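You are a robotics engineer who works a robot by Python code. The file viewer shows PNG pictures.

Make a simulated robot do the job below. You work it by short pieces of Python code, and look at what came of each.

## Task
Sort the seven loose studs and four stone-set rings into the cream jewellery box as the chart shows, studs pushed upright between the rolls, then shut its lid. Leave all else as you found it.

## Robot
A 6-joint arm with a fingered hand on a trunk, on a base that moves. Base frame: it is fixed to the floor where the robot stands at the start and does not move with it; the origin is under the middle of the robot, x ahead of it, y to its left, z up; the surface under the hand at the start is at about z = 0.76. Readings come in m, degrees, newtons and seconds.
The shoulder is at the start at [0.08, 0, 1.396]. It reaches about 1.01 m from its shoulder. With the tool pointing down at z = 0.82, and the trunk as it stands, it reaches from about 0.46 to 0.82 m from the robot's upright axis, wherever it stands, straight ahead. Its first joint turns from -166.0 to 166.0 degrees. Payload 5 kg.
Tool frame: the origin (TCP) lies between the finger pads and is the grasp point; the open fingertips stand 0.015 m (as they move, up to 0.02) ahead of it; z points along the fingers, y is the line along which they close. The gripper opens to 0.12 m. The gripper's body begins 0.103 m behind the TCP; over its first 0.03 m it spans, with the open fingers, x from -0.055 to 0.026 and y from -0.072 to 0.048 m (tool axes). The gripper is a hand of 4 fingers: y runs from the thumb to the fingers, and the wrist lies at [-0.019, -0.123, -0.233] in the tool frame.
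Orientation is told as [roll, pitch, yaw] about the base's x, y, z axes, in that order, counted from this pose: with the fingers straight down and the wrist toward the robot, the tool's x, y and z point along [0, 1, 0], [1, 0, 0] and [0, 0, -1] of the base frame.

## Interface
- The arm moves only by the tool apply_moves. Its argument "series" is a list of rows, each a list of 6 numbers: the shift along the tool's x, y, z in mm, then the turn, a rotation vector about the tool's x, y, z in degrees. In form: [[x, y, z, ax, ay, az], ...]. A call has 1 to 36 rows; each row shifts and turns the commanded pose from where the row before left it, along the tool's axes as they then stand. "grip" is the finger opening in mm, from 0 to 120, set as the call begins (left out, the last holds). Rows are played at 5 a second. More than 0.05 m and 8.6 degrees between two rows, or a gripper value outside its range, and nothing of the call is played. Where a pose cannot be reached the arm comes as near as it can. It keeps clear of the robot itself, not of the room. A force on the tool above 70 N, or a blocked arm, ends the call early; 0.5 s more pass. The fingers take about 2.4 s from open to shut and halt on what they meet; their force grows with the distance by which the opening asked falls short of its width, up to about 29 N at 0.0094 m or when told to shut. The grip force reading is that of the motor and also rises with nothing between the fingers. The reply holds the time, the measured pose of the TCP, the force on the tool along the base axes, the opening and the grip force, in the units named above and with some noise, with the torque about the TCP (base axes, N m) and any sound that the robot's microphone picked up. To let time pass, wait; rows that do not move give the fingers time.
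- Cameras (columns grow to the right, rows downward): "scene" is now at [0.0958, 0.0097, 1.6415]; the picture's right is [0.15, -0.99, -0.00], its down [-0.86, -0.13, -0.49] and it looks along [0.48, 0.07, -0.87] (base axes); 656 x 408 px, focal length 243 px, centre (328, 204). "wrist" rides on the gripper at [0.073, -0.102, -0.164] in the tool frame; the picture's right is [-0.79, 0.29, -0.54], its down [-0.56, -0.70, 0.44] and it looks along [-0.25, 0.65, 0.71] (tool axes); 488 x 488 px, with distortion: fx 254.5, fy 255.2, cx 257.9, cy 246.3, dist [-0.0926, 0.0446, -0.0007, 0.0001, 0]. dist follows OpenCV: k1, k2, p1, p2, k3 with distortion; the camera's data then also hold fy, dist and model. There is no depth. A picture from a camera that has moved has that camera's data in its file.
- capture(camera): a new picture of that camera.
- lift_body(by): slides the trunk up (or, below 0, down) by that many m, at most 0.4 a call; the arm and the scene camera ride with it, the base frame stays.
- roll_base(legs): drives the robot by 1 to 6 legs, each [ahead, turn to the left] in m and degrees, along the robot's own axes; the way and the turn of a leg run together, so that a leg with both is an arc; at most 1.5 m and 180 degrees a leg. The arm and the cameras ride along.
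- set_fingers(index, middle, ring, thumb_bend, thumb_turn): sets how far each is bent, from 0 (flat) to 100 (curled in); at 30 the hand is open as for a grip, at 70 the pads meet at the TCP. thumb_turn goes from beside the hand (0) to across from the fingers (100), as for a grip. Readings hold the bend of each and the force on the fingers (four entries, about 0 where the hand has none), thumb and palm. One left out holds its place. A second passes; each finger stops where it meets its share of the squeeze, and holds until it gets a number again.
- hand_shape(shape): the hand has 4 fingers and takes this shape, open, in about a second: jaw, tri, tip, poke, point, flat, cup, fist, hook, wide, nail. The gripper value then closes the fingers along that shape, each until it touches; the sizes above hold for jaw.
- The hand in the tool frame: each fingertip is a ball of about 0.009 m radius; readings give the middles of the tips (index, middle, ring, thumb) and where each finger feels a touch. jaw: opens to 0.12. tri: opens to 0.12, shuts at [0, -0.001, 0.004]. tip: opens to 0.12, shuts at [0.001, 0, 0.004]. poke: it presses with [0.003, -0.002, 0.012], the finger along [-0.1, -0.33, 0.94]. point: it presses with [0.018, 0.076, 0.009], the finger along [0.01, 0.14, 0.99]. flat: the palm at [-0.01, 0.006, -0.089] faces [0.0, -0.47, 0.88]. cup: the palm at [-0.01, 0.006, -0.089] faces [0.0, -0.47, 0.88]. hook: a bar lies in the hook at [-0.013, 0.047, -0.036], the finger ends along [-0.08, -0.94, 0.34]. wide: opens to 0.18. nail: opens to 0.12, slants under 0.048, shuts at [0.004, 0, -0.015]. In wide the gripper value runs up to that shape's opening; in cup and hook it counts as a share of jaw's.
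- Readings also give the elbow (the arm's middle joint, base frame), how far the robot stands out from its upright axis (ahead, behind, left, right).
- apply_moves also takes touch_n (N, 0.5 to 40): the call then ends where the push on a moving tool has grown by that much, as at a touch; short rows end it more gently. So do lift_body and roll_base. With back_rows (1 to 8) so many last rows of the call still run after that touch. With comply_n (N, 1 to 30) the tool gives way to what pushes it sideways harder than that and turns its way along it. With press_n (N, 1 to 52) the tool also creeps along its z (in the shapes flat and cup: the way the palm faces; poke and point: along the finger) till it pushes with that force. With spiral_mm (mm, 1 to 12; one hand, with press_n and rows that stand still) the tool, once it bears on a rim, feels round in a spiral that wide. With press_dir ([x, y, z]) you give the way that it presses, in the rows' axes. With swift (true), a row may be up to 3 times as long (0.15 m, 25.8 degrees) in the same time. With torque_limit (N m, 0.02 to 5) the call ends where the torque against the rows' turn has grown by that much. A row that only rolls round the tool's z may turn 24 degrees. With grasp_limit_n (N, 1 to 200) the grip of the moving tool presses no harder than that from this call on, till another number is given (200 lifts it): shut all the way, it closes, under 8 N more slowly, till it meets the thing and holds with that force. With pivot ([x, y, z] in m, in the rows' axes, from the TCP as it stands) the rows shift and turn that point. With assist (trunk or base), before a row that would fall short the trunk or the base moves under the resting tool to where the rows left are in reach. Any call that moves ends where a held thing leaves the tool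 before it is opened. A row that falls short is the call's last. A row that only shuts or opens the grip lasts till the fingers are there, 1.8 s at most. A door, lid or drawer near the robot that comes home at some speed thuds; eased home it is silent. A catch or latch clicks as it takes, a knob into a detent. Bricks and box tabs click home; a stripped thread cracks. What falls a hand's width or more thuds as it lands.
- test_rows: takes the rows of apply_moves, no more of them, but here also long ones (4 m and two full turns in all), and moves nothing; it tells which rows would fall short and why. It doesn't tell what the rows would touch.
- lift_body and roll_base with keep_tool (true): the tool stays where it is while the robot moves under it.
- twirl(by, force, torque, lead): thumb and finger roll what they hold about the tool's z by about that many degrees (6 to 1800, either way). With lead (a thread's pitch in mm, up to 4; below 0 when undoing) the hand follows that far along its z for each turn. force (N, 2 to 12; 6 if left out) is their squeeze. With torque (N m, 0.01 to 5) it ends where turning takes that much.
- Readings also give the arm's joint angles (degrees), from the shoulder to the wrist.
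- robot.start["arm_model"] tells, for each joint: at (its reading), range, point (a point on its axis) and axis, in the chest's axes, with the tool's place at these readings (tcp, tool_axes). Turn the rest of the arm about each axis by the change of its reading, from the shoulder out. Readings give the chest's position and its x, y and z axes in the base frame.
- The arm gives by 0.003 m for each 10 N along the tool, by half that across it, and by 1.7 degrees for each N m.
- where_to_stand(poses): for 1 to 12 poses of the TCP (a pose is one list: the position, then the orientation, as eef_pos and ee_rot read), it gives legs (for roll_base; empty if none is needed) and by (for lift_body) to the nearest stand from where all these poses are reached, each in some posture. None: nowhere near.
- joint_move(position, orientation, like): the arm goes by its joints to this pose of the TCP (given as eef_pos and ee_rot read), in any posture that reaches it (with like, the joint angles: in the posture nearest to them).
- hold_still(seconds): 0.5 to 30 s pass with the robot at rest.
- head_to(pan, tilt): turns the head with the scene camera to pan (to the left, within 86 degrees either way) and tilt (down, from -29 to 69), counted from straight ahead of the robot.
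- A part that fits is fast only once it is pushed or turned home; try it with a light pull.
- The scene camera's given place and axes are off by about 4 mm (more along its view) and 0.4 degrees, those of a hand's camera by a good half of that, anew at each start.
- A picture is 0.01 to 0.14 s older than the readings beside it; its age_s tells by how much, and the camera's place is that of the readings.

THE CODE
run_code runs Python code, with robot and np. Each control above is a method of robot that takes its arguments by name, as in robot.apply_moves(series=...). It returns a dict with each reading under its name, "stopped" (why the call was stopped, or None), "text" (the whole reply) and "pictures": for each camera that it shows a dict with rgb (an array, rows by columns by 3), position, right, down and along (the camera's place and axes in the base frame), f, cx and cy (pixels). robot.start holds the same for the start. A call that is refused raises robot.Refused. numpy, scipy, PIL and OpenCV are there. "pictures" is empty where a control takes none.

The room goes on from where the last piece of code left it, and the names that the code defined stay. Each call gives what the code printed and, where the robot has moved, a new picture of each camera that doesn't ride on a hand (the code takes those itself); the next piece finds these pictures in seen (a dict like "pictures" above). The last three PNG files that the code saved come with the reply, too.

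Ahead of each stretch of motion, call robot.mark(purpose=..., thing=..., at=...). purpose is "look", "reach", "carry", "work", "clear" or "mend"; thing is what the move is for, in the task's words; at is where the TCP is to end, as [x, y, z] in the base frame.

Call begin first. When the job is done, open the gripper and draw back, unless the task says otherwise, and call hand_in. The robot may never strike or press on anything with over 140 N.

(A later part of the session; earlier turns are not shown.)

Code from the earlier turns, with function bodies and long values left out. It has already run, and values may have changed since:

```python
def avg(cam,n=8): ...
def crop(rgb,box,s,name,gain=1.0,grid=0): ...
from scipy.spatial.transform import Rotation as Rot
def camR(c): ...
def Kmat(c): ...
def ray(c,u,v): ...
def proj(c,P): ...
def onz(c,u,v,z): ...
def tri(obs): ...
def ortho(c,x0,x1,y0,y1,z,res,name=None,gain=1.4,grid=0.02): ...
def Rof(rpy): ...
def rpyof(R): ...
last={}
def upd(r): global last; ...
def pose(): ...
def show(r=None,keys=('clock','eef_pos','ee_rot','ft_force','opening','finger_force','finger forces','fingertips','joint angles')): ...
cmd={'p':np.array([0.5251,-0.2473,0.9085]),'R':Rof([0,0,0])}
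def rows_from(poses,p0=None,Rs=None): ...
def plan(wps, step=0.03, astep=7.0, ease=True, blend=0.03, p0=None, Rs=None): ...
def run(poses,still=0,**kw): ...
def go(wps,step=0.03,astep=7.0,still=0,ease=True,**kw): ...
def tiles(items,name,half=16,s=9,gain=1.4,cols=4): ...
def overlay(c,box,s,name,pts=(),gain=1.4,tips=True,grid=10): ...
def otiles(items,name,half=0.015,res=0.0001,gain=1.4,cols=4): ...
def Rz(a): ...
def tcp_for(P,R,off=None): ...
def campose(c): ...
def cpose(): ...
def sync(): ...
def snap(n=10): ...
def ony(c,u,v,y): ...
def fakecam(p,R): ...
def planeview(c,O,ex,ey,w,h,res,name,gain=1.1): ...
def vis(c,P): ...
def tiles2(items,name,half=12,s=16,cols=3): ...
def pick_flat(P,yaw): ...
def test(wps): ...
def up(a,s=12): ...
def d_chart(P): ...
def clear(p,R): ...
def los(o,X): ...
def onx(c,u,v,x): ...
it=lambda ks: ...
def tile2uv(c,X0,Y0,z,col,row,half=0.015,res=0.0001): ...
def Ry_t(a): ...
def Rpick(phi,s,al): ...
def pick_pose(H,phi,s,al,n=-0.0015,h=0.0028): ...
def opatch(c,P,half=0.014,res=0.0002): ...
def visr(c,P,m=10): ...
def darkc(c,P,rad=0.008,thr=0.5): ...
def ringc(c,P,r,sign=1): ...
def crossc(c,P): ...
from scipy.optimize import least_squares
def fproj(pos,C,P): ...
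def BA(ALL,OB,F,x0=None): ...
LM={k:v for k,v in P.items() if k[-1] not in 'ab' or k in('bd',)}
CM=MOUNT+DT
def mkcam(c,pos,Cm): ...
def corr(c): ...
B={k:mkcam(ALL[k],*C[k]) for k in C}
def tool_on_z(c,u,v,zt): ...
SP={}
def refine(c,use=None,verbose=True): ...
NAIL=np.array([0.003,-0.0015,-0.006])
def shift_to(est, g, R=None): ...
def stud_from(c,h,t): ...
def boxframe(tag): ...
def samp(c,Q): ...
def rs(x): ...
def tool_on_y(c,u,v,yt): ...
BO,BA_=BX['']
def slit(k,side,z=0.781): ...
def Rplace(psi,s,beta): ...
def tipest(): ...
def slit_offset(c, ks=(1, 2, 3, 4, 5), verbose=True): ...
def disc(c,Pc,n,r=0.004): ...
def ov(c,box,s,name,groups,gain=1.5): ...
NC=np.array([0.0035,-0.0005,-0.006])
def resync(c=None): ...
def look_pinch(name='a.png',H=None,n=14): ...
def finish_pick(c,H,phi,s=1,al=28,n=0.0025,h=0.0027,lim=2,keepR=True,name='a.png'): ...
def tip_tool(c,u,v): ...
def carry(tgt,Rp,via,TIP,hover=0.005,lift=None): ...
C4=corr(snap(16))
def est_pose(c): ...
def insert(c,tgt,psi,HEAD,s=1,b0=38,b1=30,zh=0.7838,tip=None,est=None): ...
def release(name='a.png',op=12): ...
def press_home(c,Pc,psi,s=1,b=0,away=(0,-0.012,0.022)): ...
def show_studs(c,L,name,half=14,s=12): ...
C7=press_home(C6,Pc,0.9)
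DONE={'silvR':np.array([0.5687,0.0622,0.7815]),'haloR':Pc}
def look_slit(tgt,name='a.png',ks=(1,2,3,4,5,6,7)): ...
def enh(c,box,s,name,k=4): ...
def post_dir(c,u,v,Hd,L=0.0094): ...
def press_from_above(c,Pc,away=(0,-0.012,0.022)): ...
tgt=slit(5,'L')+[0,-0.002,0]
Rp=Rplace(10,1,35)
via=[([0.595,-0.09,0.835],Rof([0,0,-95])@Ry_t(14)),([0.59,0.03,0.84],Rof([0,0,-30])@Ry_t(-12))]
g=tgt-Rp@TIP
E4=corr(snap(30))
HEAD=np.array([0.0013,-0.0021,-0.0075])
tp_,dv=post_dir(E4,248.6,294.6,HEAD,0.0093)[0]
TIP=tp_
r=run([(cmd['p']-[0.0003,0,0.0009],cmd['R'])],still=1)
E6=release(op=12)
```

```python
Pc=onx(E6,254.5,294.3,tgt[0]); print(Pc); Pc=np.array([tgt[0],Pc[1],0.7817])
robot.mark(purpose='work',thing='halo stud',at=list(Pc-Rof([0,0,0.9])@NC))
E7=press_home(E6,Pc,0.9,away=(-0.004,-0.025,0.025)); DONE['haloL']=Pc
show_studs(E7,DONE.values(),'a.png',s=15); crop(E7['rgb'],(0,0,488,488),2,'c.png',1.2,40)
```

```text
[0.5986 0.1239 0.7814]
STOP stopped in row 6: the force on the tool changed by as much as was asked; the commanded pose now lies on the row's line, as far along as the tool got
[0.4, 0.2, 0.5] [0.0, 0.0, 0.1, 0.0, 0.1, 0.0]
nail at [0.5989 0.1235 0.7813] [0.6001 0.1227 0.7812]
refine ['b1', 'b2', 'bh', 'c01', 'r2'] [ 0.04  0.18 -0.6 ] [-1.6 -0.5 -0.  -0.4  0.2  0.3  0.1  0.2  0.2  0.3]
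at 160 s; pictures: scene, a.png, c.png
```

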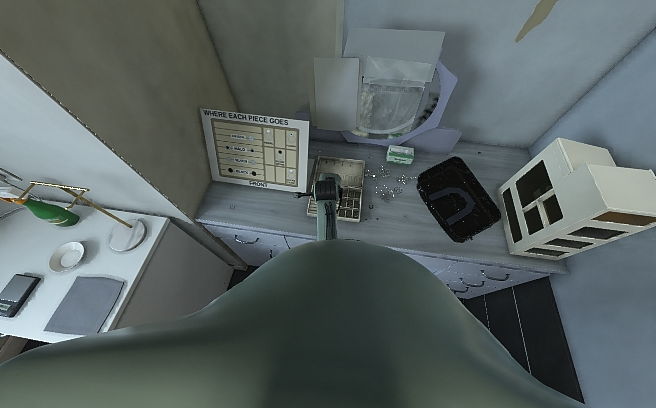

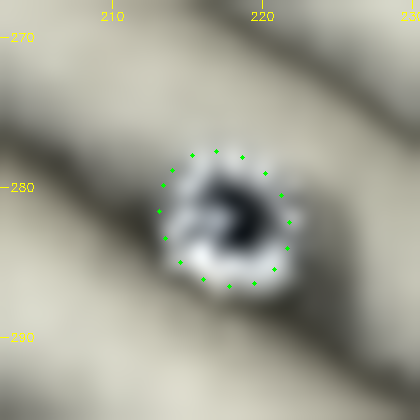

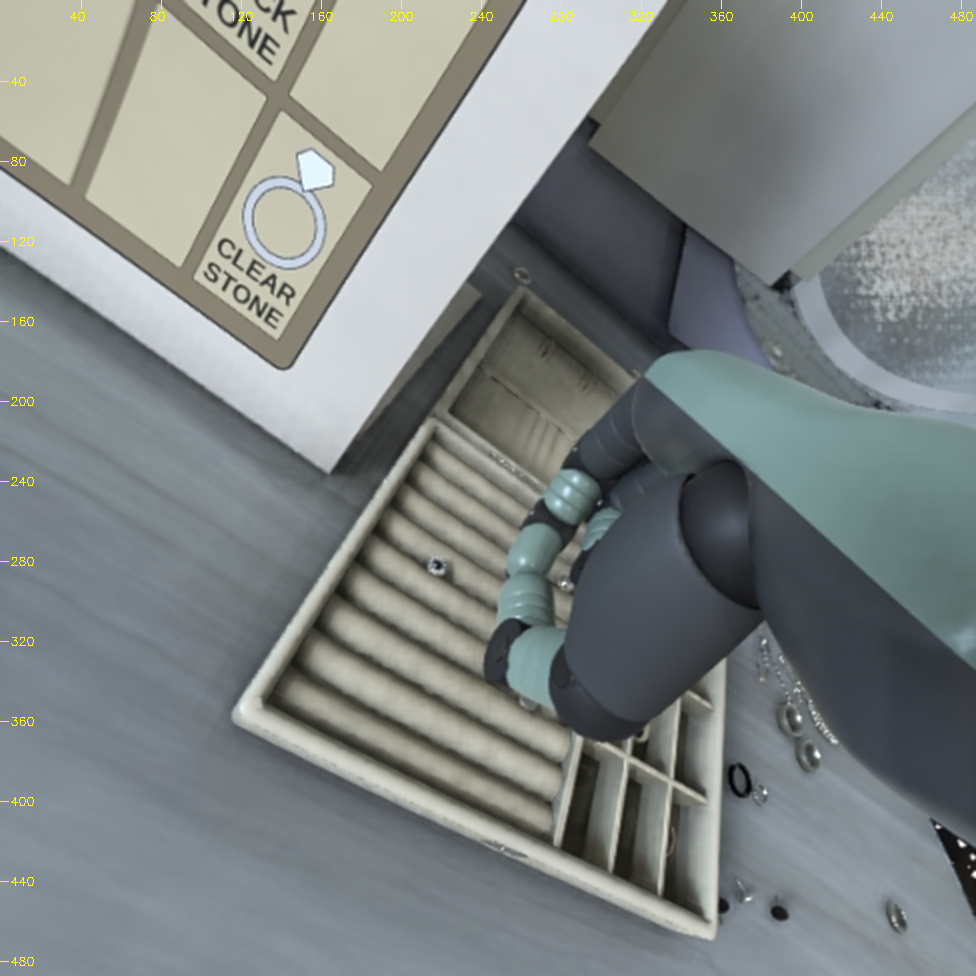

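```python
def stud_pts(H,phi):
    u=np.array([np.cos(np.radians(phi)),np.sin(np.radians(phi)),0]); a=u*np.cos(0.366)-np.array([0,0,np.sin(0.366)]); w=np.cross([0,0,1.],u); v=np.cross(a,w)
    return np.array([H+0.004*(w*np.cos(t)+v*np.sin(t))+a*o for t in np.arange(0,6.28,0.3) for o in(-0.001,0.001)]+[H+a*l for l in np.arange(0,0.0095,0.001)])
def fingers(op):
    yi=0.0095+op/2; yt=-0.0095-op/2
    I=[np.array([0.004,yi,-0.0148])+t*np.array([0,0.57,-0.82]) for t in np.arange(0,0.05,0.003)]
    T=[np.array([0.003,yt,-0.0162])+t*np.array([0,-0.64,-0.77]) for t in np.arange(0,0.035,0.003)]
    return [(p,0.009) for p in I],[(p,0.009+0.002*i/11) for i,p in enumerate(T)]
def dbox(P):
    q=Rz(BA_).T@(P-BO); q[2]=P[2]; return np.linalg.norm(q-np.clip(q,[-0.076,-0.048,0.76],[0.076,0.167,0.7888]))
def clr(g,R,op,others):
    out=[]
    for Fg in fingers(op):
        out.append((round(1000*min(np.linalg.norm(others-(g+R@p),axis=1).min()-r for p,r in Fg),1) if len(others) else None,round(1000*min(dbox(g+R@p)-r for p,r in Fg),1)))
    return out
O={k:stud_pts(*SP[k]) for k in('black1','silv1','black2')}
for dphi in(-8,0,8):
    g,R=pick_pose(SP['black2'][0],SP['black2'][1]+dphi,1,28,0.0025,0.0032); print('black2',dphi,clr(g,R,0.008,np.vstack([O['black1'],O['silv1']])))
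for dphi in(-10,0,10):
    g,R=pick_pose(SP['silv1'][0],SP['silv1'][1]+dphi,1,28,0.0025,0.0032); print('silv1',dphi,clr(g,R,0.008,O['black1']))
for s_ in(1,-1):
  for al in(0,15,28):
    for dphi in(0,15,25):
        g,R=pick_pose(SP['black1'][0],SP['black1'][1]+dphi,s_,al,0.0087*np.sin(np.radians(al))-0.0016,0.0008+0.005*np.sin(np.radians(al))); print('black1',s_,al,dphi,clr(g,R,0.008,O['silv1']))
print('box corner',tri([(B['W8'],97,108),(B['W15'],24,272),(B['W11'],147,420),(B['W22'],205,328)]))
```

```text
black2 -8 [(np.float64(26.6), np.float64(72.7)), (np.float64(2.2), np.float64(22.0))]
black2 0 [(np.float64(27.0), np.float64(73.6)), (np.float64(1.8), np.float64(22.2))]
black2 8 [(np.float64(27.4), np.float64(74.2)), (np.float64(1.9), np.float64(23.0))]
silv1 -10 [(np.float64(24.4), np.float64(49.2)), (np.float64(-0.1), np.float64(7.7))]
silv1 0 [(np.float64(24.4), np.float64(48.2)), (np.float64(0.7), np.float64(12.3))]
silv1 10 [(np.float64(24.1), np.float64(46.8)), (np.float64(2.1), np.float64(18.0))]
black1 1 0 0 [(np.float64(23.7), np.float64(-6.0)), (np.float64(1.6), np.float64(22.2))]
black1 1 0 15 [(np.float64(22.5), np.float64(1.3)), (np.float64(4.3), np.float64(19.5))]
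black1 1 0 25 [(np.float64(21.4), np.float64(6.0)), (np.float64(6.2), np.float64(17.5))]
black1 1 15 0 [(np.float64(23.9), np.float64(-8.1)), (np.float64(2.4), np.float64(21.9))]
black1 1 15 15 [(np.float64(22.8), np.float64(-3.8)), (np.float64(5.0), np.float64(19.2))]
black1 1 15 25 [(np.float64(21.7), np.float64(1.3)), (np.float64(7.0), np.float64(16.6))]
black1 1 28 0 [(np.float64(24.0), np.float64(-9.0)), (np.float64(2.7), np.float64(21.7))]
black1 1 28 15 [(np.float64(22.9), np.float64(-8.0)), (np.float64(5.4), np.float64(17.7))]
black1 1 28 25 [(np.float64(21.9), np.float64(-2.7)), (np.float64(7.3), np.float64(11.9))]
black1 -1 0 0 [(np.float64(0.5), np.float64(23.7)), (np.float64(21.4), np.float64(-7.3))]
black1 -1 0 15 [(np.float64(4.2), np.float64(20.2)), (np.float64(20.5), np.float64(-1.1))]
black1 -1 0 25 [(np.float64(6.8), np.float64(17.6)), (np.float64(19.7), np.float64(3.6))]
black1 -1 15 0 [(np.float64(0.7), np.float64(23.7)), (np.float64(21.7), np.float64(-9.5))]
black1 -1 15 15 [(np.float64(4.4), np.float64(20.2)), (np.float64(20.9), np.float64(-6.2))]
black1 -1 15 25 [(np.float64(7.0), np.float64(17.6)), (np.float64(20.1), np.float64(-1.4))]
black1 -1 28 0 [(np.float64(0.7), np.float64(23.7)), (np.float64(21.8), np.float64(-10.5))]
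black1 -1 28 15 [(np.float64(4.4), np.float64(19.2)), (np.float64(21.1), np.float64(-10.1))]
black1 -1 28 25 [(np.float64(6.9), np.float64(13.1)), (np.float64(20.4), np.float64(-5.6))]
box corner (array([ 0.5222, -0.0497,  0.7829]), [array([5.8, 0.2]), array([-5.7,  0.7]), array([-0.1, -1.3]), array([-2.5,  1.6])])
at 160 s; pictures: none, as the robot has not moved
```

```python
resync(E7)
H,phi=SP['black2']; g,R=pick_pose(H,phi,1,28,n=0.0025,h=0.0032)
wps=[([0.57,0.0,0.83],Rof([0,0,-42])@Ry_t(10)),([0.548,-0.105,0.815],Rof([0,0,-92])@Ry_t(24)),(g+[0,0,0.028],R),(g+[0,0,0.009],R)]
ps=plan(wps,step=0.03,astep=7.5); tt=robot.test_rows(series=rows_from(ps))['text']; print(tt[:200])
if tt.startswith('every row'):
    robot.mark(purpose='reach',thing='black stud',at=list(g))
    r=run(ps,grip=9,still=3); show(); F1=look_pinch(H=H); crop(F1['rgb'],(0,0,488,488),2,'b.png',1.4,40)
```

```text
every row is in reach
fingertips at the last pose, as now bent (base frame): [[0.545, -0.134, 0.78], [0.513, -0.112, 0.813], [0.491, -0.102, 0.811], [0.545, -0.117, 0.781]]
stopped: None {'clock': 163.8, 'eef_pos': [0.5499, -0.1261, 0.7644], 'ee_rot': [28.2, -0.1, -106.8], 'ft_force': [0.4, -0.7, 0.1], 'opening': 0.0084, 'finger_force': 0.1, 'finger forces': [0.0, 0.0, 0.0, 0.1, 0.1, 0.0], 'fingertips': [[0.0044, 0.0139, -0.0156], [-0.0119, -0.0039, -0.0563], [-0.0327, -0.0076, -0.0659], [0.0023, -0.0137, -0.0174]], 'joint angles': [-4.1, 0.6, 0.0, 91.1, -44.6, -83.3, 122.4]}
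refine ['bd', 'bh', 'c01', 'c11', 'r2'] [ 2.15 -0.88  0.26] [ 0.2 -0.1  0.4  0.4 -0.4 -0.2 -0.3 -0.   0.3 -0.1]
nail [ 0.5518 -0.1279  0.7718] [  28.0943   -0.0661 -106.7161]
at 164 s; pictures: scene, a.png, b.png
```

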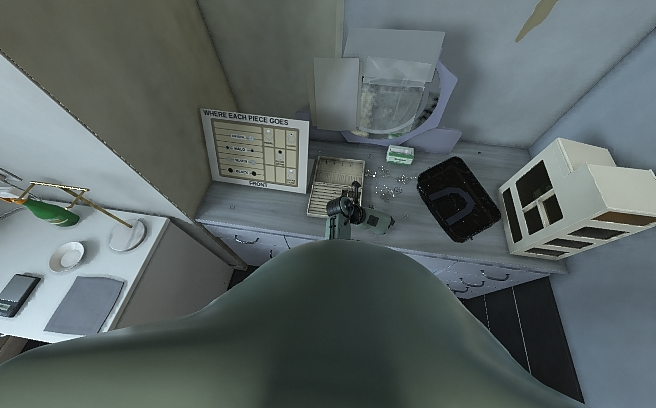

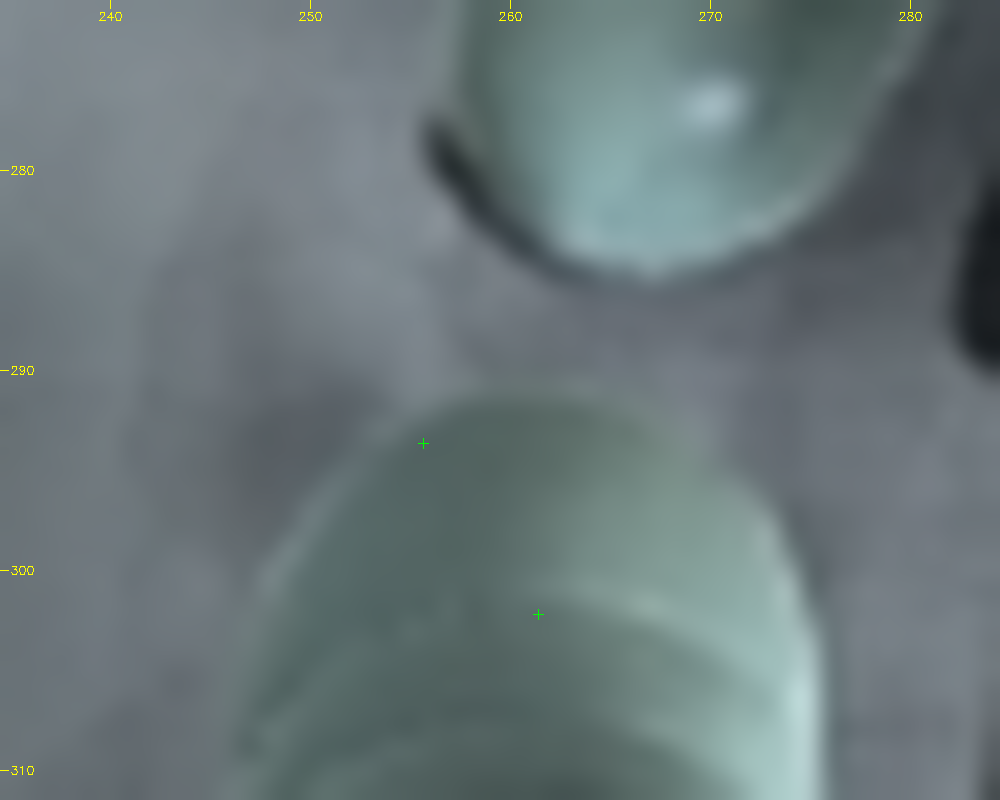

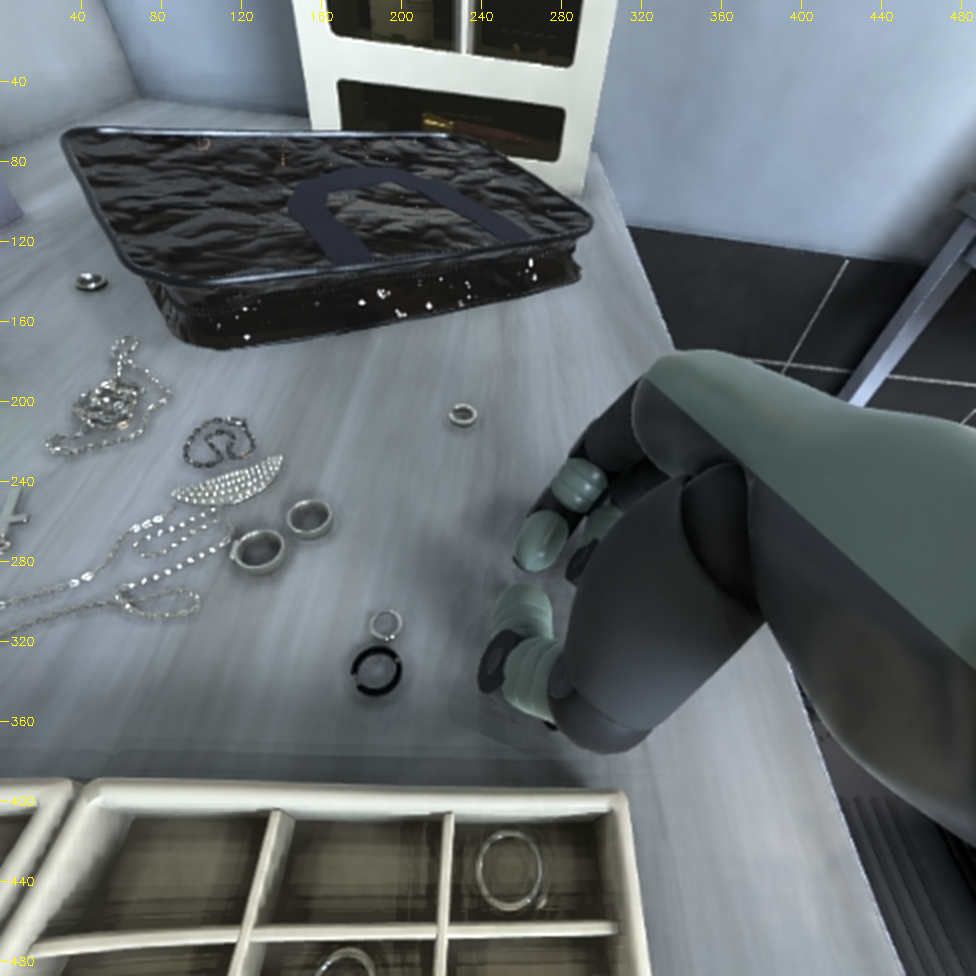

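```python
def refine(c,use=None,verbose=True,sig=1.4):
    c=corr(c); O=[]
    for f,Pp in LM.items():
        if use is not None and f not in use: continue
        if not visr(c,Pp,14): continue
        if f in('b1','b2'): Q,q=darkc(c,Pp); ok=q<0.45
        elif f=='bh': Q,q=ringc(c,Pp,0.008,-1); ok=q>3
        elif f=='sh': continue
        elif f=='r2': Q,q=ringc(c,Pp,0.0065); ok=q>3
        elif f=='bd': Q,q=ringc(c,Pp,0.009); ok=q>3
        else: Q,q=crossc(c,Pp); ok=q>6
        if ok and np.linalg.norm(Q-Pp)<0.0055: O.append((f,Pp,proj(c,Q)[0]))
    def res(x):
        Rn=Rot.from_rotvec(x[3:],degrees=True).as_matrix()
        return np.r_[np.concatenate([(fproj(c['position']+x[:3]/1000,Rn@camR(c),Pp)[0]-uv)/0.35 for f,Pp,uv in O]) if O else [],x/np.array([sig,sig,sig*0.7,.08,.08,.08])]
    s=least_squares(res,np.zeros(6),loss='soft_l1',f_scale=1.5); x=s.x
    if verbose: print('refine',[o[0] for o in O],x.round(2),(s.fun[:-6]*0.35).round(1))
    return mkcam(c['raw'],c['position']+x[:3]/1000,Rot.from_rotvec(x[3:],degrees=True).as_matrix()@camR(c))
LM.pop('b2')
F1=refine(F1['raw']); print(F1['tp']+F1['tR']@NAIL)
g,R=pick_pose(H,phi,1,28,n=0.0025,h=0.0032); g=g+R@[0,0.0005,0]; d=g-F1['tp']; print(d); t=cmd['p']+d; Rc=cmd['R']
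r=run([(t+[0,0,0.007],Rc),(t+[0,0,0.004],Rc),(t+[0,0,0.0015],Rc)],still=3); print(r['finger forces'],r.get('mean force'))
F2=look_pinch(H=H); print((F2['tp']-g)*1000)
```

```text
refine ['bd', 'bh', 'c01', 'c11', 'r2'] [ 2.23 -0.89  0.26 -0.01 -0.   -0.11] [ 0.1 -0.1  0.4  0.4 -0.3 -0.2 -0.2  0.   0.3 -0.1]
[ 0.5518 -0.1279  0.7718]
[-0.0032  0.0015 -0.0086]
[0.0, 0.0, 0.0, 0.0, 4.9, 0.1] [-0.21, -0.49, 4.29]
refine ['bd', 'bh', 'c01', 'c11', 'r2'] [ 0.68 -0.88  0.24 -0.01  0.   -0.1 ] [ 0.2 -0.1  0.2  0.4 -0.2 -0.2 -0.1  0.   0.3 -0.1]
nail [ 0.5483 -0.1266  0.7667] [  28.1268    0.1205 -106.745 ]
[-0.1967 -0.2156  3.4867]
at 165 s; pictures: scene, a.png
```

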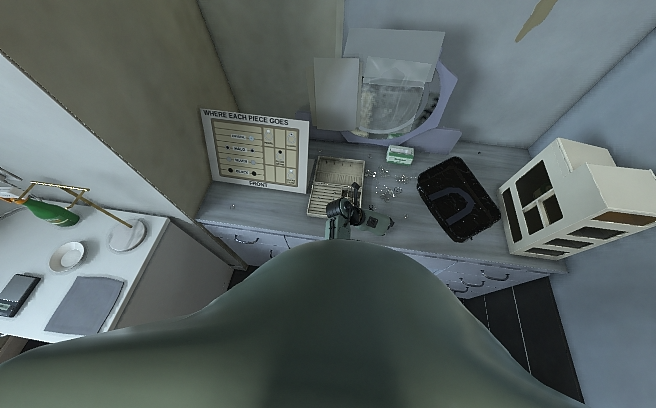

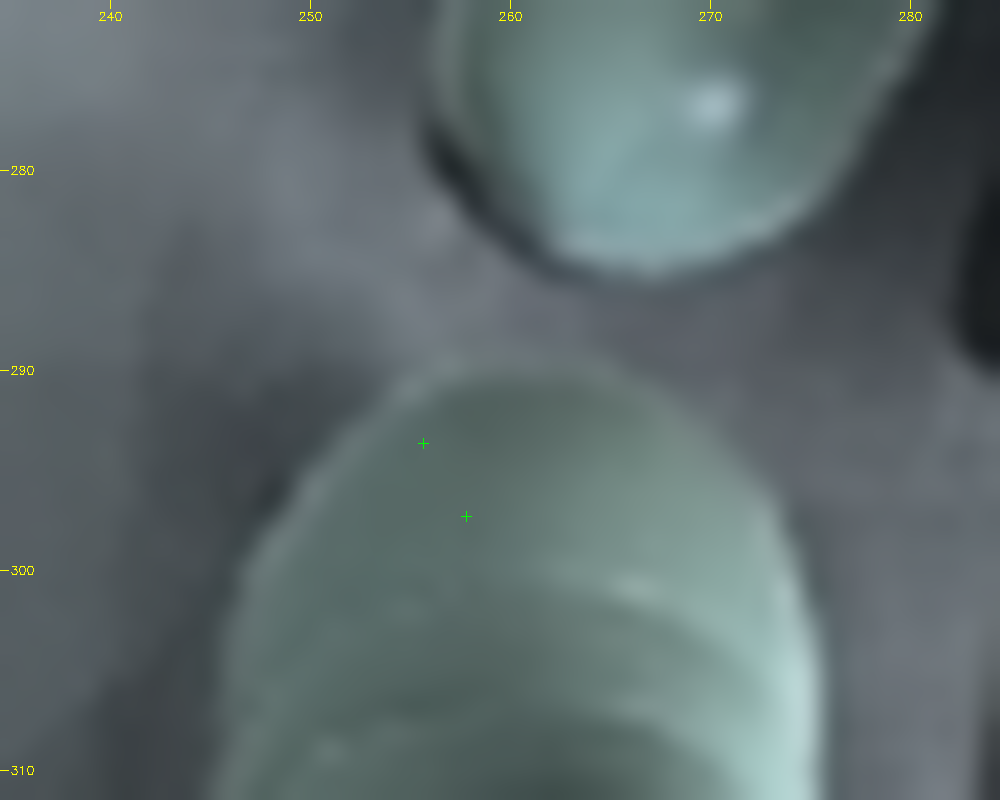

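```python
print(last['touch'],last['fingertips'],last['wrist_torque'])
T=F2['tp']+F2['tR']@np.array(last['touch'][3]); print(T,SP['black2'],SP['silv1'])
print(np.linalg.norm(O['black2']-T,axis=1).min(),np.linalg.norm(O['silv1']-T,axis=1).min())
print(F2['tR'].T@(SP['black2'][0]-F2['tp']),F2['tR'].T@(SP['silv1'][0]-F2['tp']))
```

```text
[None, None, None, [-0.0032, -0.0252, -0.0109]] [[0.0044, 0.0139, -0.0156], [-0.0119, -0.0039, -0.0563], [-0.0327, -0.0076, -0.0659], [0.0026, -0.014, -0.0173]] [0.13, 0.0, 0.02]
[ 0.5477 -0.1017  0.7681] (array([ 0.5463, -0.1252,  0.7637]), np.float64(-16.65159417749242)) (array([ 0.5451, -0.1005,  0.7637]), np.float64(31.195669408127177))
0.01987090732606575 0.0015793266997348968
[-0.0005 -0.0023 -0.0045] [-0.0077 -0.0255 -0.0083]
at 165 s; pictures: none, as the robot has not moved
```

```python
def pick_pose2(H,phi,s,al,n,h,roll):
    g,R=pick_pose(H,phi,s,al,n,h); a=np.array([np.cos(np.radians(phi))*0.934,np.sin(np.radians(phi))*0.934,-0.358])
    Q=Rot.from_rotvec(a*roll,degrees=True).as_matrix(); return H+Q@(g-H),Q@R
g,R=pick_pose2(H,phi,1,28,0.003,0.0038,11); print(R@[0,-1,0])
for nm,pt,rad in(('index nail',[-0.002,0.008,-0.006],0),('index ball',[0.0044,0.0139,-0.0152],0.009),('thumb back',[-0.0032,-0.0252,-0.0109],0)): print(nm,(g+R@np.array(pt))[2]-rad-0.76)
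robot.mark(purpose='mend',thing='black stud',at=list(g))
# the loaded hand sits about 1.5 mm above its command
off=cmd['p']-F2['tp']+[0,0,0.0016]; dR=cmd['R']@F2['tR'].T
g1,R1=pick_pose2(H,phi,1,28,0.003,0.0075,5); g2,R2=pick_pose2(H,phi,1,28,0.003,0.0065,11)
r=run([(g1+off,dR@R1),(g2+off,dR@R2),(g+off+[0,0,0.0015],dR@R),(g+off+[0,0,0.0005],dR@R)],still=3); print(r['finger forces'],r.get('touch'),r.get('mean force'))
F3=look_pinch(H=H); print((F3['tp']-g)*1000)
```

```text
[0.3467 0.9209 0.1782]
index nail -0.00019568960688320924
index ball 0.0006940452888769544
thumb back 0.009444454931610613
[3.2, 0.0, 0.2, 0.0, 0.0, 0.0] [[-0.0028, 0.0374, -0.0226], None, None, None] [0.45, -0.29, 2.16]
refine ['bd', 'bh', 'c01', 'r2'] [ 1.24 -1.13  0.22 -0.02  0.   -0.11] [ 0.2 -0.1  0.3  0.2 -0.6 -0.   0.1 -0.2]
nail [ 0.5482 -0.1263  0.7645] [  27.5781    9.9314 -110.7393]
[-0.8948 -0.1364  0.7578]
at 167 s; pictures: scene, a.png
```

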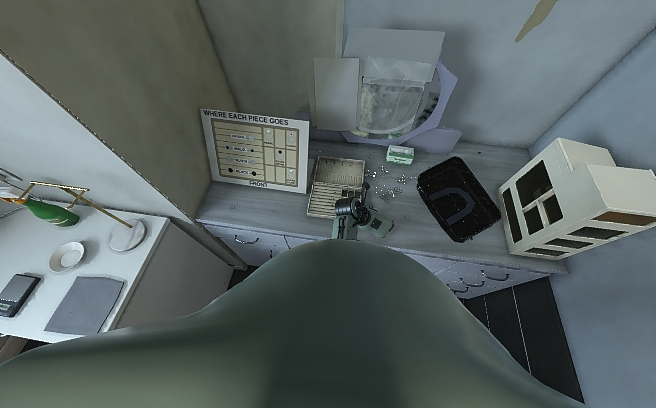

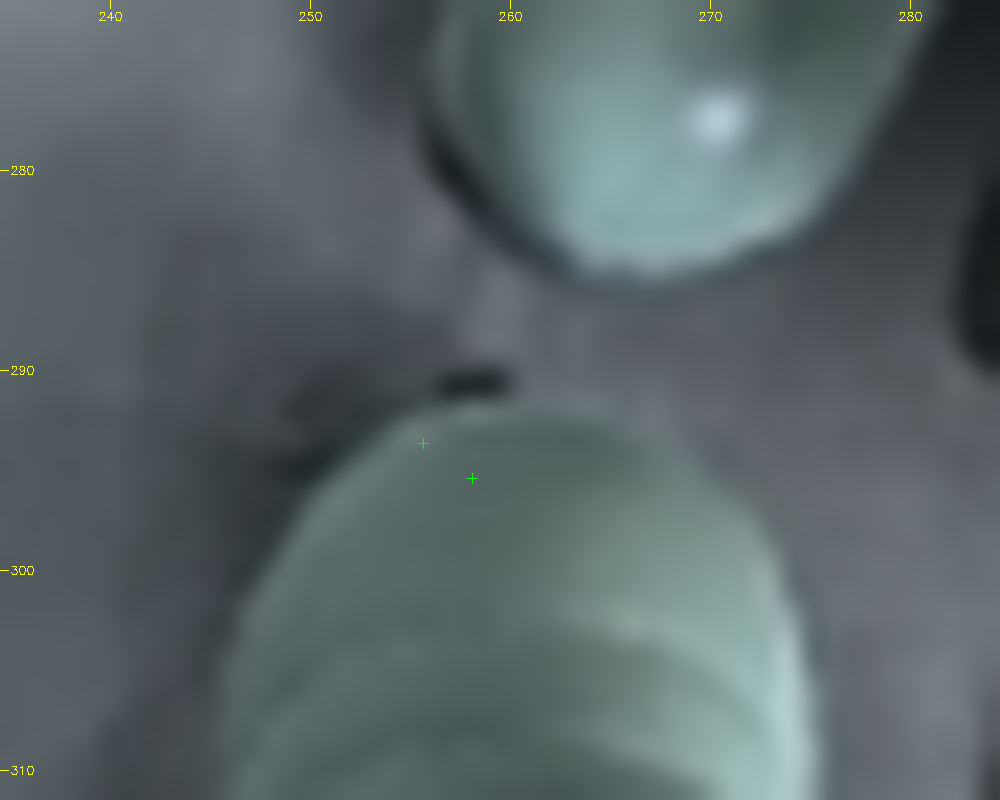

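```python
T=F3['tp']+F3['tR']@np.array(last['touch'][0]); print(T,last['wrist_torque'],last['mean force'],last['fingertips'],last['bend']); print(proj(F3,T))
crop(F3['rgb'],(0,0,488,488),2.4,'a.png',1.5,40)
S=avg('scene',10); crop(S['rgb'],(330,180,420,250),10,'b.png',1.5,10)
```

```text
[ 0.5219 -0.1596  0.7697] [-0.03, 0.02, 0.03] [0.45, -0.29, 2.16] [[0.0044, 0.0139, -0.0156], [-0.0119, -0.0039, -0.0563], [-0.0327, -0.0076, -0.0659], [0.0021, -0.0147, -0.0165]] [74.0, 93.0, 95.0, 48.0, 100.0]
[[285.1864 253.1138]]
at 167 s; pictures: a.png, b.png
```

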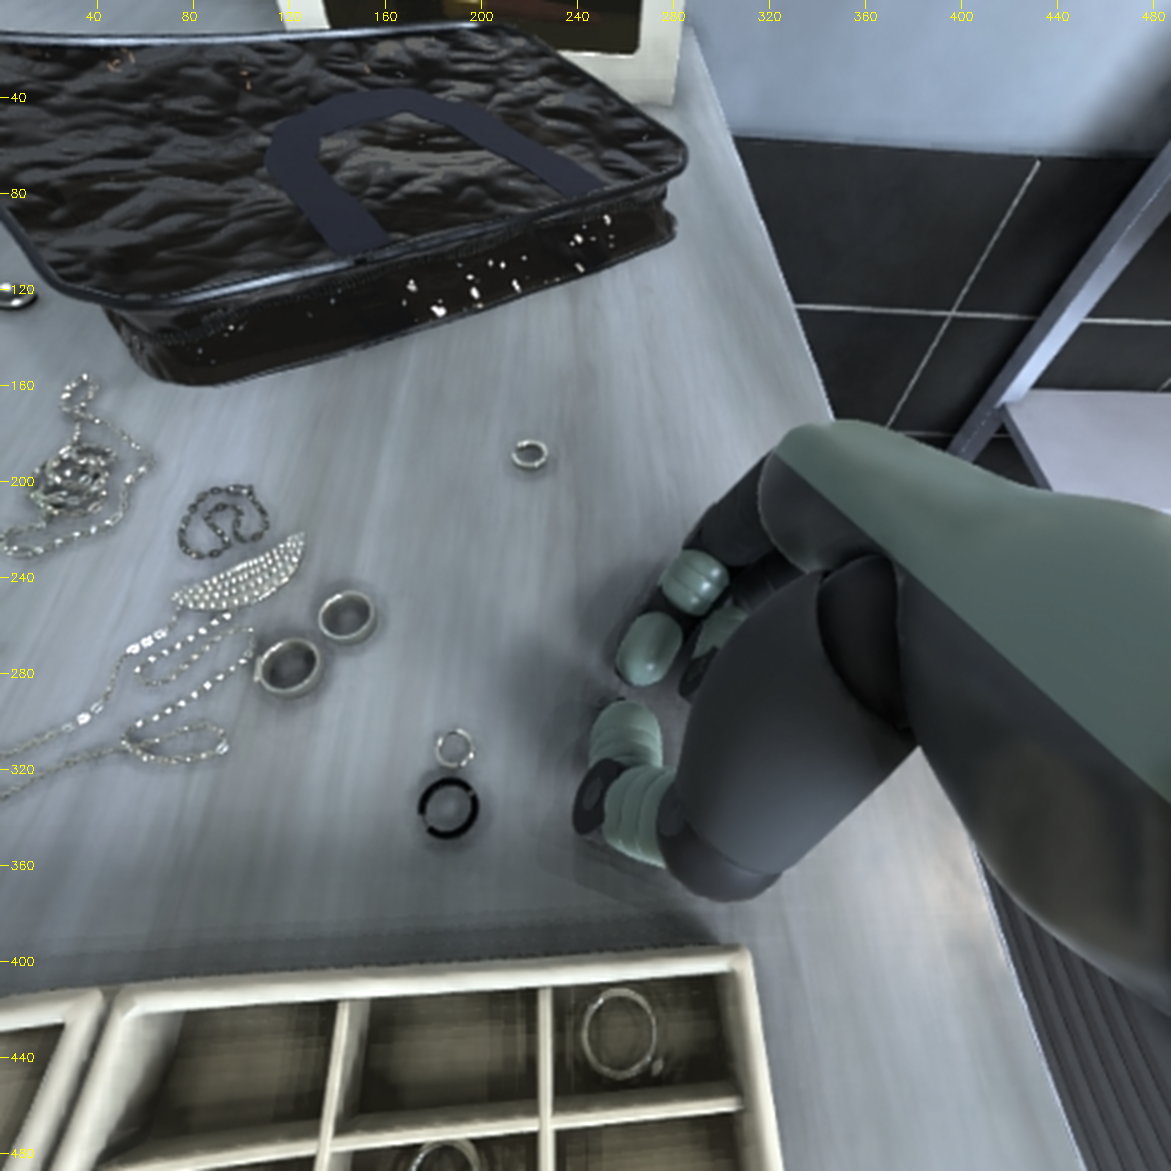

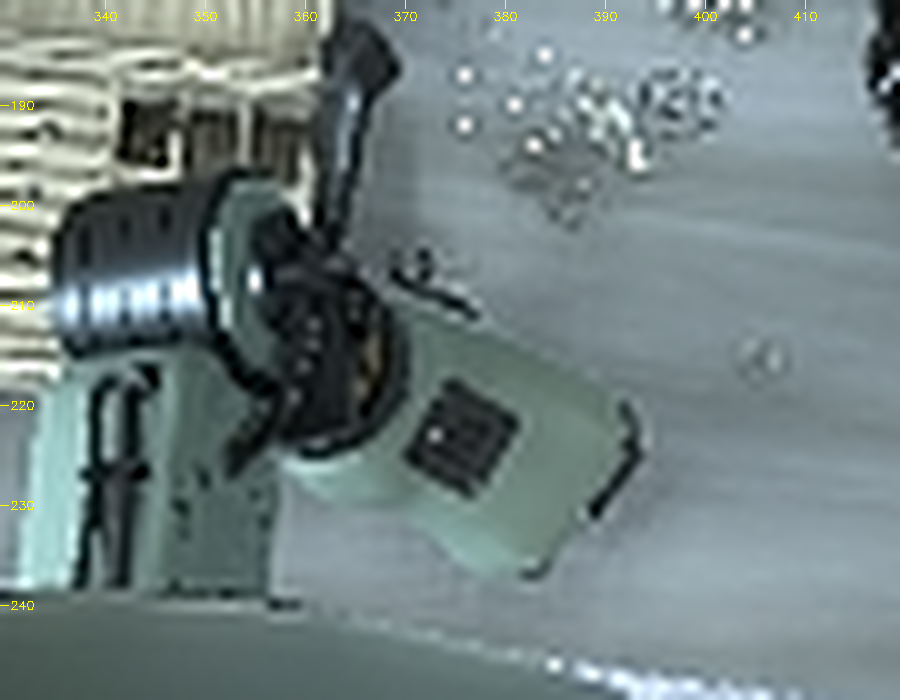

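```python
g,R=pick_pose2(H,phi,1,28,0.0032,0.0038,7.5)
off=cmd['p']-F3['tp']+[0,0,0.0007]; dR=cmd['R']@F3['tR'].T
r=run([(g+off+[0,0,0.0006],dR@R),(g+off,dR@R)],still=3); print(r['finger forces'],r.get('touch'),r.get('mean force'))
F4=look_pinch(H=H); print((F4['tp']-g)*1000)
if r.get('touch'):
    for t_ in r['touch']:
        if t_: print(F4['tp']+F4['tR']@np.array(t_))
```

```text
[0.1, 0.1, 0.0, 0.0, 1.4, 0.0] [None, None, None, [-0.0049, -0.0258, -0.0112]] [0.25, -0.09, 0.81]
refine ['bd', 'bh', 'c01', 'c11', 'r2'] [ 0.47 -1.43  0.25 -0.02  0.   -0.03] [ 0.2 -0.1  0.4  0.2 -0.2 -0.4 -0.1  0.2 -0.  -0.1]
nail [ 0.5498 -0.1255  0.7643] [  27.7394    7.5279 -109.3835]
[0.5509 0.7599 0.5382]
[ 0.5489 -0.0998  0.7684]
at 168 s; pictures: scene, a.png
```

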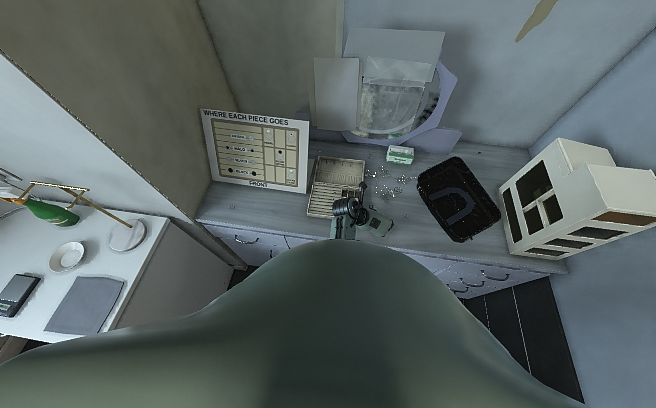

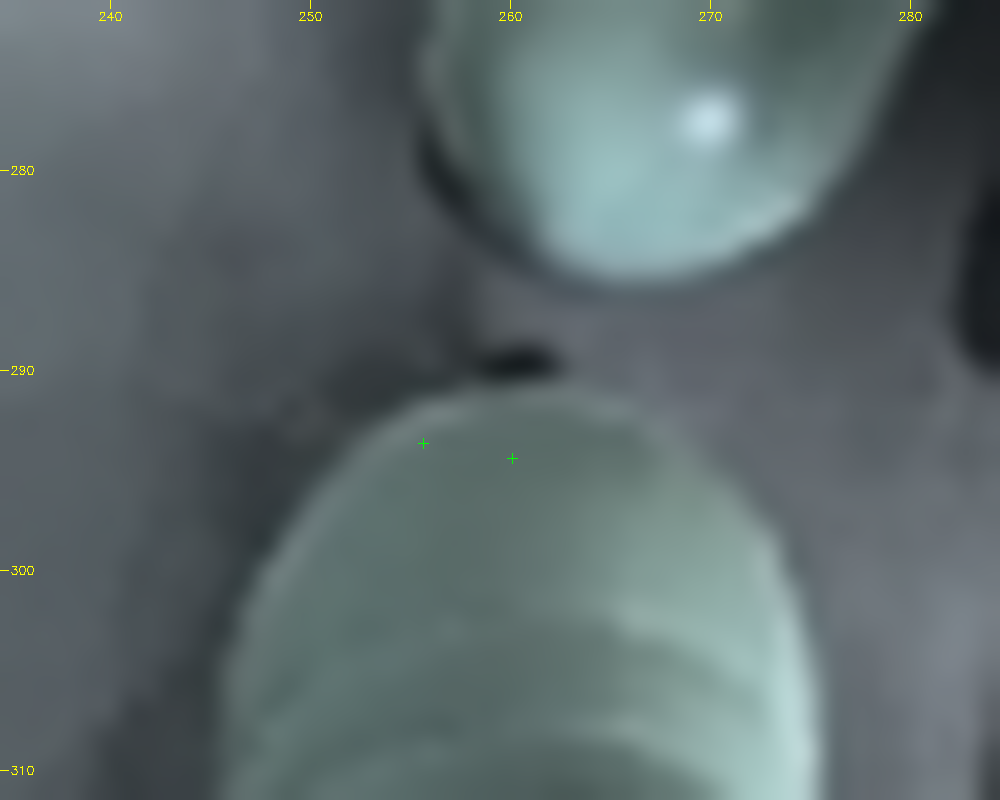

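```python
robot.mark(purpose='reach',thing='black stud',at=list(g))
r=run([],still=3,grip=0,grasp_limit_n=2); print('closed',r['opening'],r['finger forces'],r.get('touch'),r['fingertips'])
F5=mkcam(snap(20),F4['position'],camR(F4)); enh(F5,(238,280,266,303),24,'a.png',k=4)
```

```text
closed 0.0012 [2.4, 0.1, 0.1, 0.0, 2.2, 0.0] [[0.0017, 0.0037, -0.0075], None, None, [0.0018, -0.0049, -0.0085]] [[0.0051, 0.0096, -0.0142], [-0.0115, -0.0049, -0.0597], [-0.0328, -0.0083, -0.0683], [0.002, -0.0115, -0.0173]]
at 169 s; pictures: scene, a.png
```

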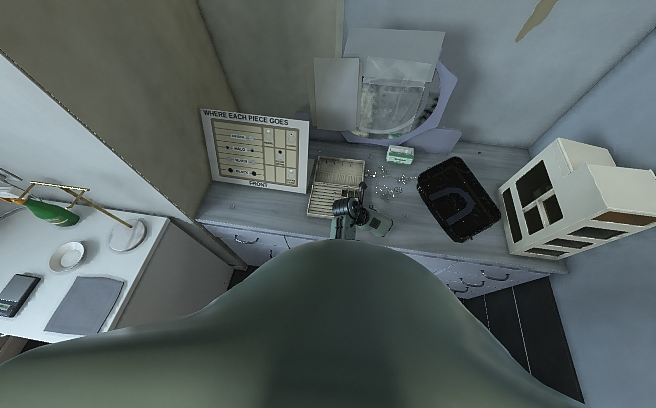

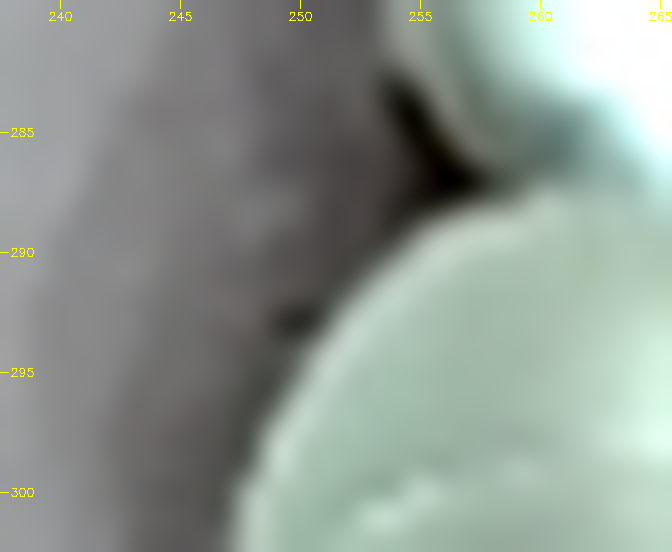

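```python
def tool_on_x(c,u,v,xt):
    d=c['tR'].T@ray(c,u,v); return CM+d*((xt-CM[0])/d[0])
overlay(C7,(225,205,345,385),6,'a.png',tips=True,gain=1.5)
overlay(C4,(225,205,345,385),6,'b.png',tips=True,gain=1.5)
```

```text
at 169 s; pictures: a.png, b.png
```

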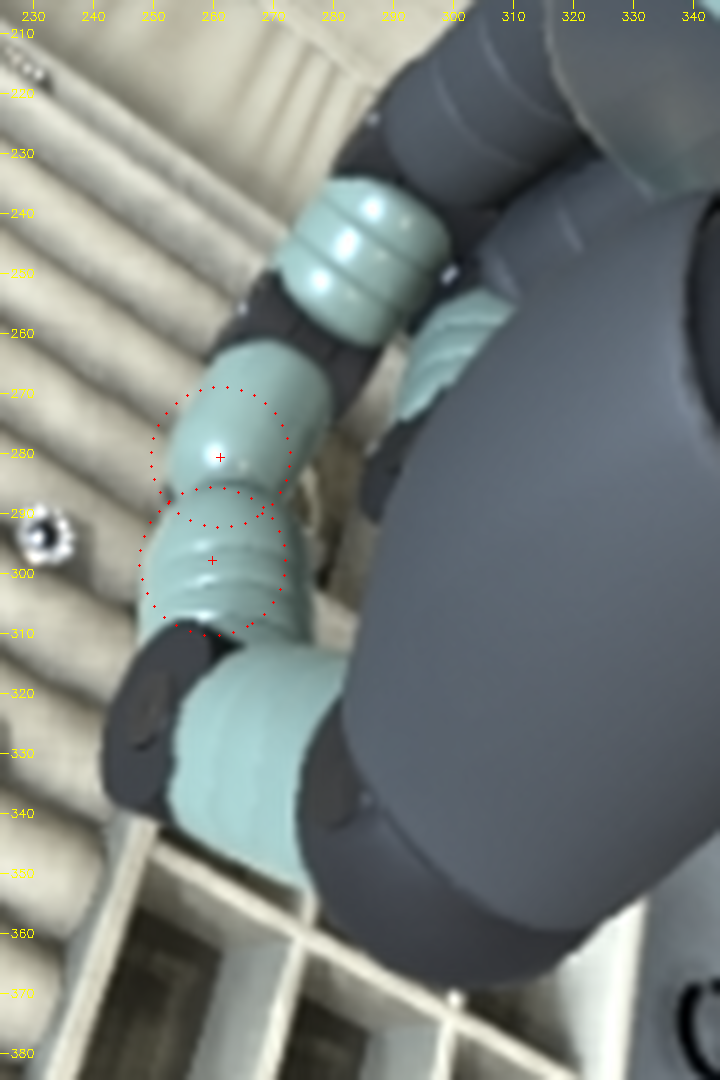

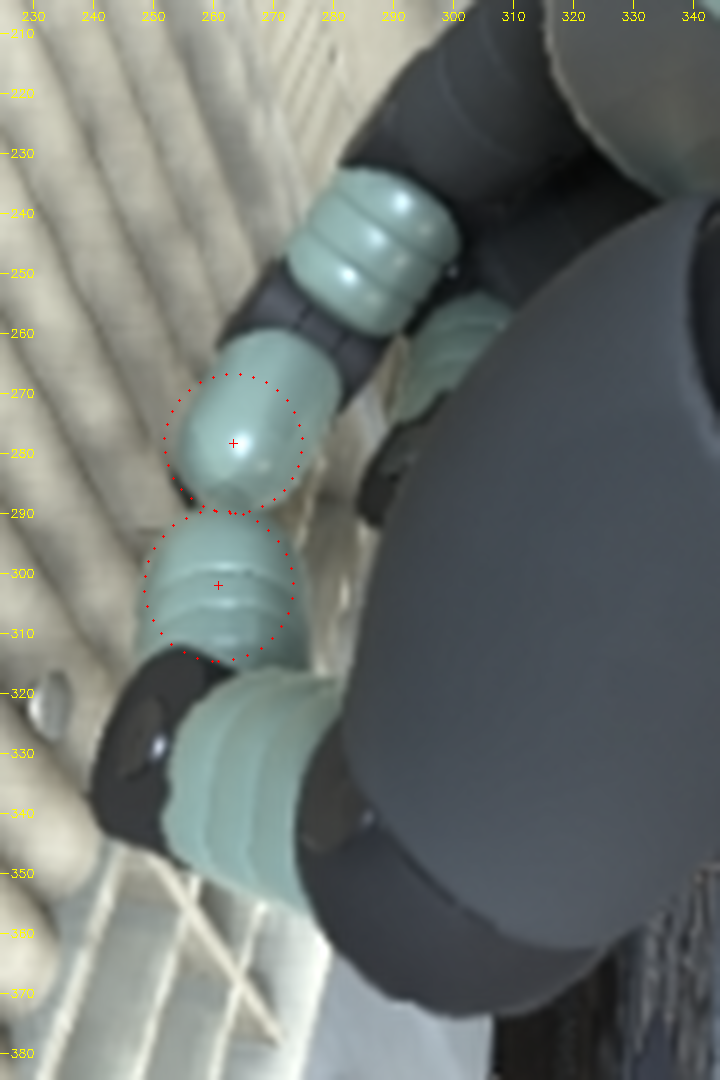

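```python
for nm,uv,xs in(('thumb IP face',(247.5,327),(0.012,0.014)),('thumb MCP face',(279.5,337),(0.013,0.016)),('index DIP',(275,260),(0.003,0.005)),('index mid',(286,246),(0.003,0.005)),('index PIP',(294,234),(0.003,0.005)),('index prox',(304,220),(0.003,0.005))):
    print(nm,[tool_on_x(C4,*uv,x) for x in xs])
```

```text
thumb IP face [array([ 0.012 , -0.0416, -0.0319]), array([ 0.014 , -0.0436, -0.0363])]
thumb MCP face [array([ 0.013 , -0.0564, -0.0707]), array([ 0.016 , -0.0589, -0.0755])]
index DIP [array([ 0.003 ,  0.0266, -0.0201]), array([ 0.005 ,  0.0228, -0.0242])]
index mid [array([ 0.003 ,  0.0357, -0.0314]), array([ 0.005 ,  0.0317, -0.0352])]
index PIP [array([ 0.003 ,  0.045 , -0.0386]), array([ 0.005 ,  0.0407, -0.0422])]
index prox [array([ 0.003 ,  0.0551, -0.0482]), array([ 0.005 ,  0.0505, -0.0516])]
at 169 s; pictures: none, as the robot has not moved
```

```python
def fmodel(op):
    e=op/2; L=[]
    def seg(a,ra,b,rb,n=8): 
        for t in np.linspace(0,1,n): L.append((np.array(a)*(1-t)+np.array(b)*t,ra*(1-t)+rb*t))
    seg([0.005,0.0095+e,-0.015],0.009,[0.004,0.028+e*0.9,-0.022],0.0098); seg([0.004,0.028+e*.9,-0.022],0.0098,[0.004,0.047+e*.6,-0.04],0.011); seg([0.004,0.047+e*.6,-0.04],0.011,[0.004,0.045,-0.095],0.013)
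    seg([0.003,-0.0105-e,-0.0165],0.0092,[0.002,-0.038-e,-0.028],0.012); seg([0.002,-0.038-e,-0.028],0.012,[0.002,-0.055-e*.6,-0.068],0.015); seg([0.002,-0.055,-0.068],0.015,[0.0,-0.05,-0.11],0.025)
    for x in(-0.002,0.008): L.append((np.array([x,0.0045+e,-0.0062]),0.0)); L.append((np.array([x-0.0005,-0.006-e,-0.0062]),0.0))
    seg([-0.011,0.012,-0.046],0.011,[-0.011,0.035,-0.055],0.011,3); seg([-0.033,0.01,-0.055],0.011,[-0.033,0.033,-0.064],0.011,3)
    return np.array([p for p,r in L]),np.array([r for p,r in L])
BODY=[([-0.016,0.02,-0.10],0.035),([-0.016,-0.01,-0.125],0.042),([-0.019,-0.05,-0.16],0.05),([-0.019,-0.09,-0.2],0.055),([-0.019,-0.123,-0.233],0.065),([0.073,-0.102,-0.164],0.028),([0.03,-0.1,-0.19],0.02)]
def tobox(P): q=(np.atleast_2d(P)-BO)@Rz(BA_); q[:,2]=np.atleast_2d(P)[:,2]; return q
def dwalls(P):
    q=tobox(P); D=[]
    for lo,hi in(([-0.0765,-0.048,0.76],[-0.0695,0.167,0.789]),([-0.0765,0.160,0.76],[0.0765,0.167,0.789]),([0.0695,-0.048,0.76],[0.0765,0.167,0.789]),([-0.0765,-0.048,0.76],[0.0765,-0.041,0.789]),([-0.0765,-0.048,0.76],[0.0765,0.167,0.781])):
        D.append(np.linalg.norm(q-np.clip(q,lo,hi),axis=1))
    return np.min(D,0)
HEAD=np.array([0.0015,-0.001,-0.008])
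def minhead(tg,R,op=0.008):
    Pm,Rm=fmodel(0.001); Pm2,Rm2=fmodel(op); Pm=np.vstack([Pm,Pm2]); Rm=np.r_[Rm,Rm2]
    for z in np.arange(0.783,0.805,0.0002):
        g=np.array([tg[0],tg[1],z])-R@HEAD
        if (dwalls(g+Pm@R.T)-Rm).min()>1e-5: return z,g
def chartclr(g,R):
    Pm,Rm=fmodel(0.008); return min([d_chart(g+R@np.array(c))-r for c,r in BODY]+[d_chart(g+R@p)-r for p,r in zip(Pm,Rm)])
print('ref',minhead(slit(5,'R'),Rplace(0,1,30))[0],chartclr(minhead(slit(5,'L'),Rplace(10,1,35))[1],Rplace(10,1,35)))
for side in 'RL':
    tg=slit(1,side)
    for b in (30,38):
        print(side,b,[(ps_,round((minhead(tg,Rplace(ps_,1,b))[0]-0.781)*1000,1),round(chartclr(minhead(tg,Rplace(ps_,1,b))[1],Rplace(ps_,1,b))*1000)) for ps_ in(-120,-105,-90,-75,-60,-45,-30,0,75,90,105,120)])
```

```text
ref 0.7859999999999997 0.018045398588286833
R 30 [(-120, np.float64(5.0), 39), (-105, np.float64(5.0), 35), (-90, np.float64(5.0), 5), (-75, np.float64(5.0), 22), (-60, np.float64(5.0), 50), (-45, np.float64(6.8), 79), (-30, np.float64(8.8), 117), (0, np.float64(10.4), 107), (75, np.float64(8.4), 115), (90, np.float64(5.8), 126), (105, np.float64(10.8), 136), (120, np.float64(12.4), 145)]
R 38 [(-120, np.float64(5.8), 31), (-105, np.float64(5.8), 12), (-90, np.float64(5.8), -5), (-75, np.float64(5.8), 1), (-60, np.float64(5.8), 31), (-45, np.float64(7.6), 63), (-30, np.float64(9.6), 103), (0, np.float64(11.4), 98), (75, np.float64(9.8), 117), (90, np.float64(8.2), 127), (105, np.float64(12.2), 137), (120, np.float64(13.4), 146)]
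L 30 [(-120, np.float64(5.0), 15), (-105, np.float64(6.2), -20), (-90, np.float64(7.2), -2), (-75, np.float64(7.4), 13), (-60, np.float64(7.4), 37), (-45, np.float64(6.8), 75), (-30, np.float64(8.8), 76), (0, np.float64(10.4), 64), (75, np.float64(9.6), 89), (90, np.float64(9.2), 97), (105, np.float64(10.8), 103), (120, np.float64(12.4), 106)]
L 38 [(-120, np.float64(5.8), -9), (-105, np.float64(7.4), -15), (-90, np.float64(8.4), -23), (-75, np.float64(8.6), -9), (-60, np.float64(8.6), 18), (-45, np.float64(8.2), 61), (-30, np.float64(9.6), 65), (0, np.float64(11.4), 61), (75, np.float64(10.8), 90), (90, np.float64(10.4), 98), (105, np.float64(12.2), 104), (120, np.float64(13.4), 106)]
at 169 s; pictures: none, as the robot has not moved
```

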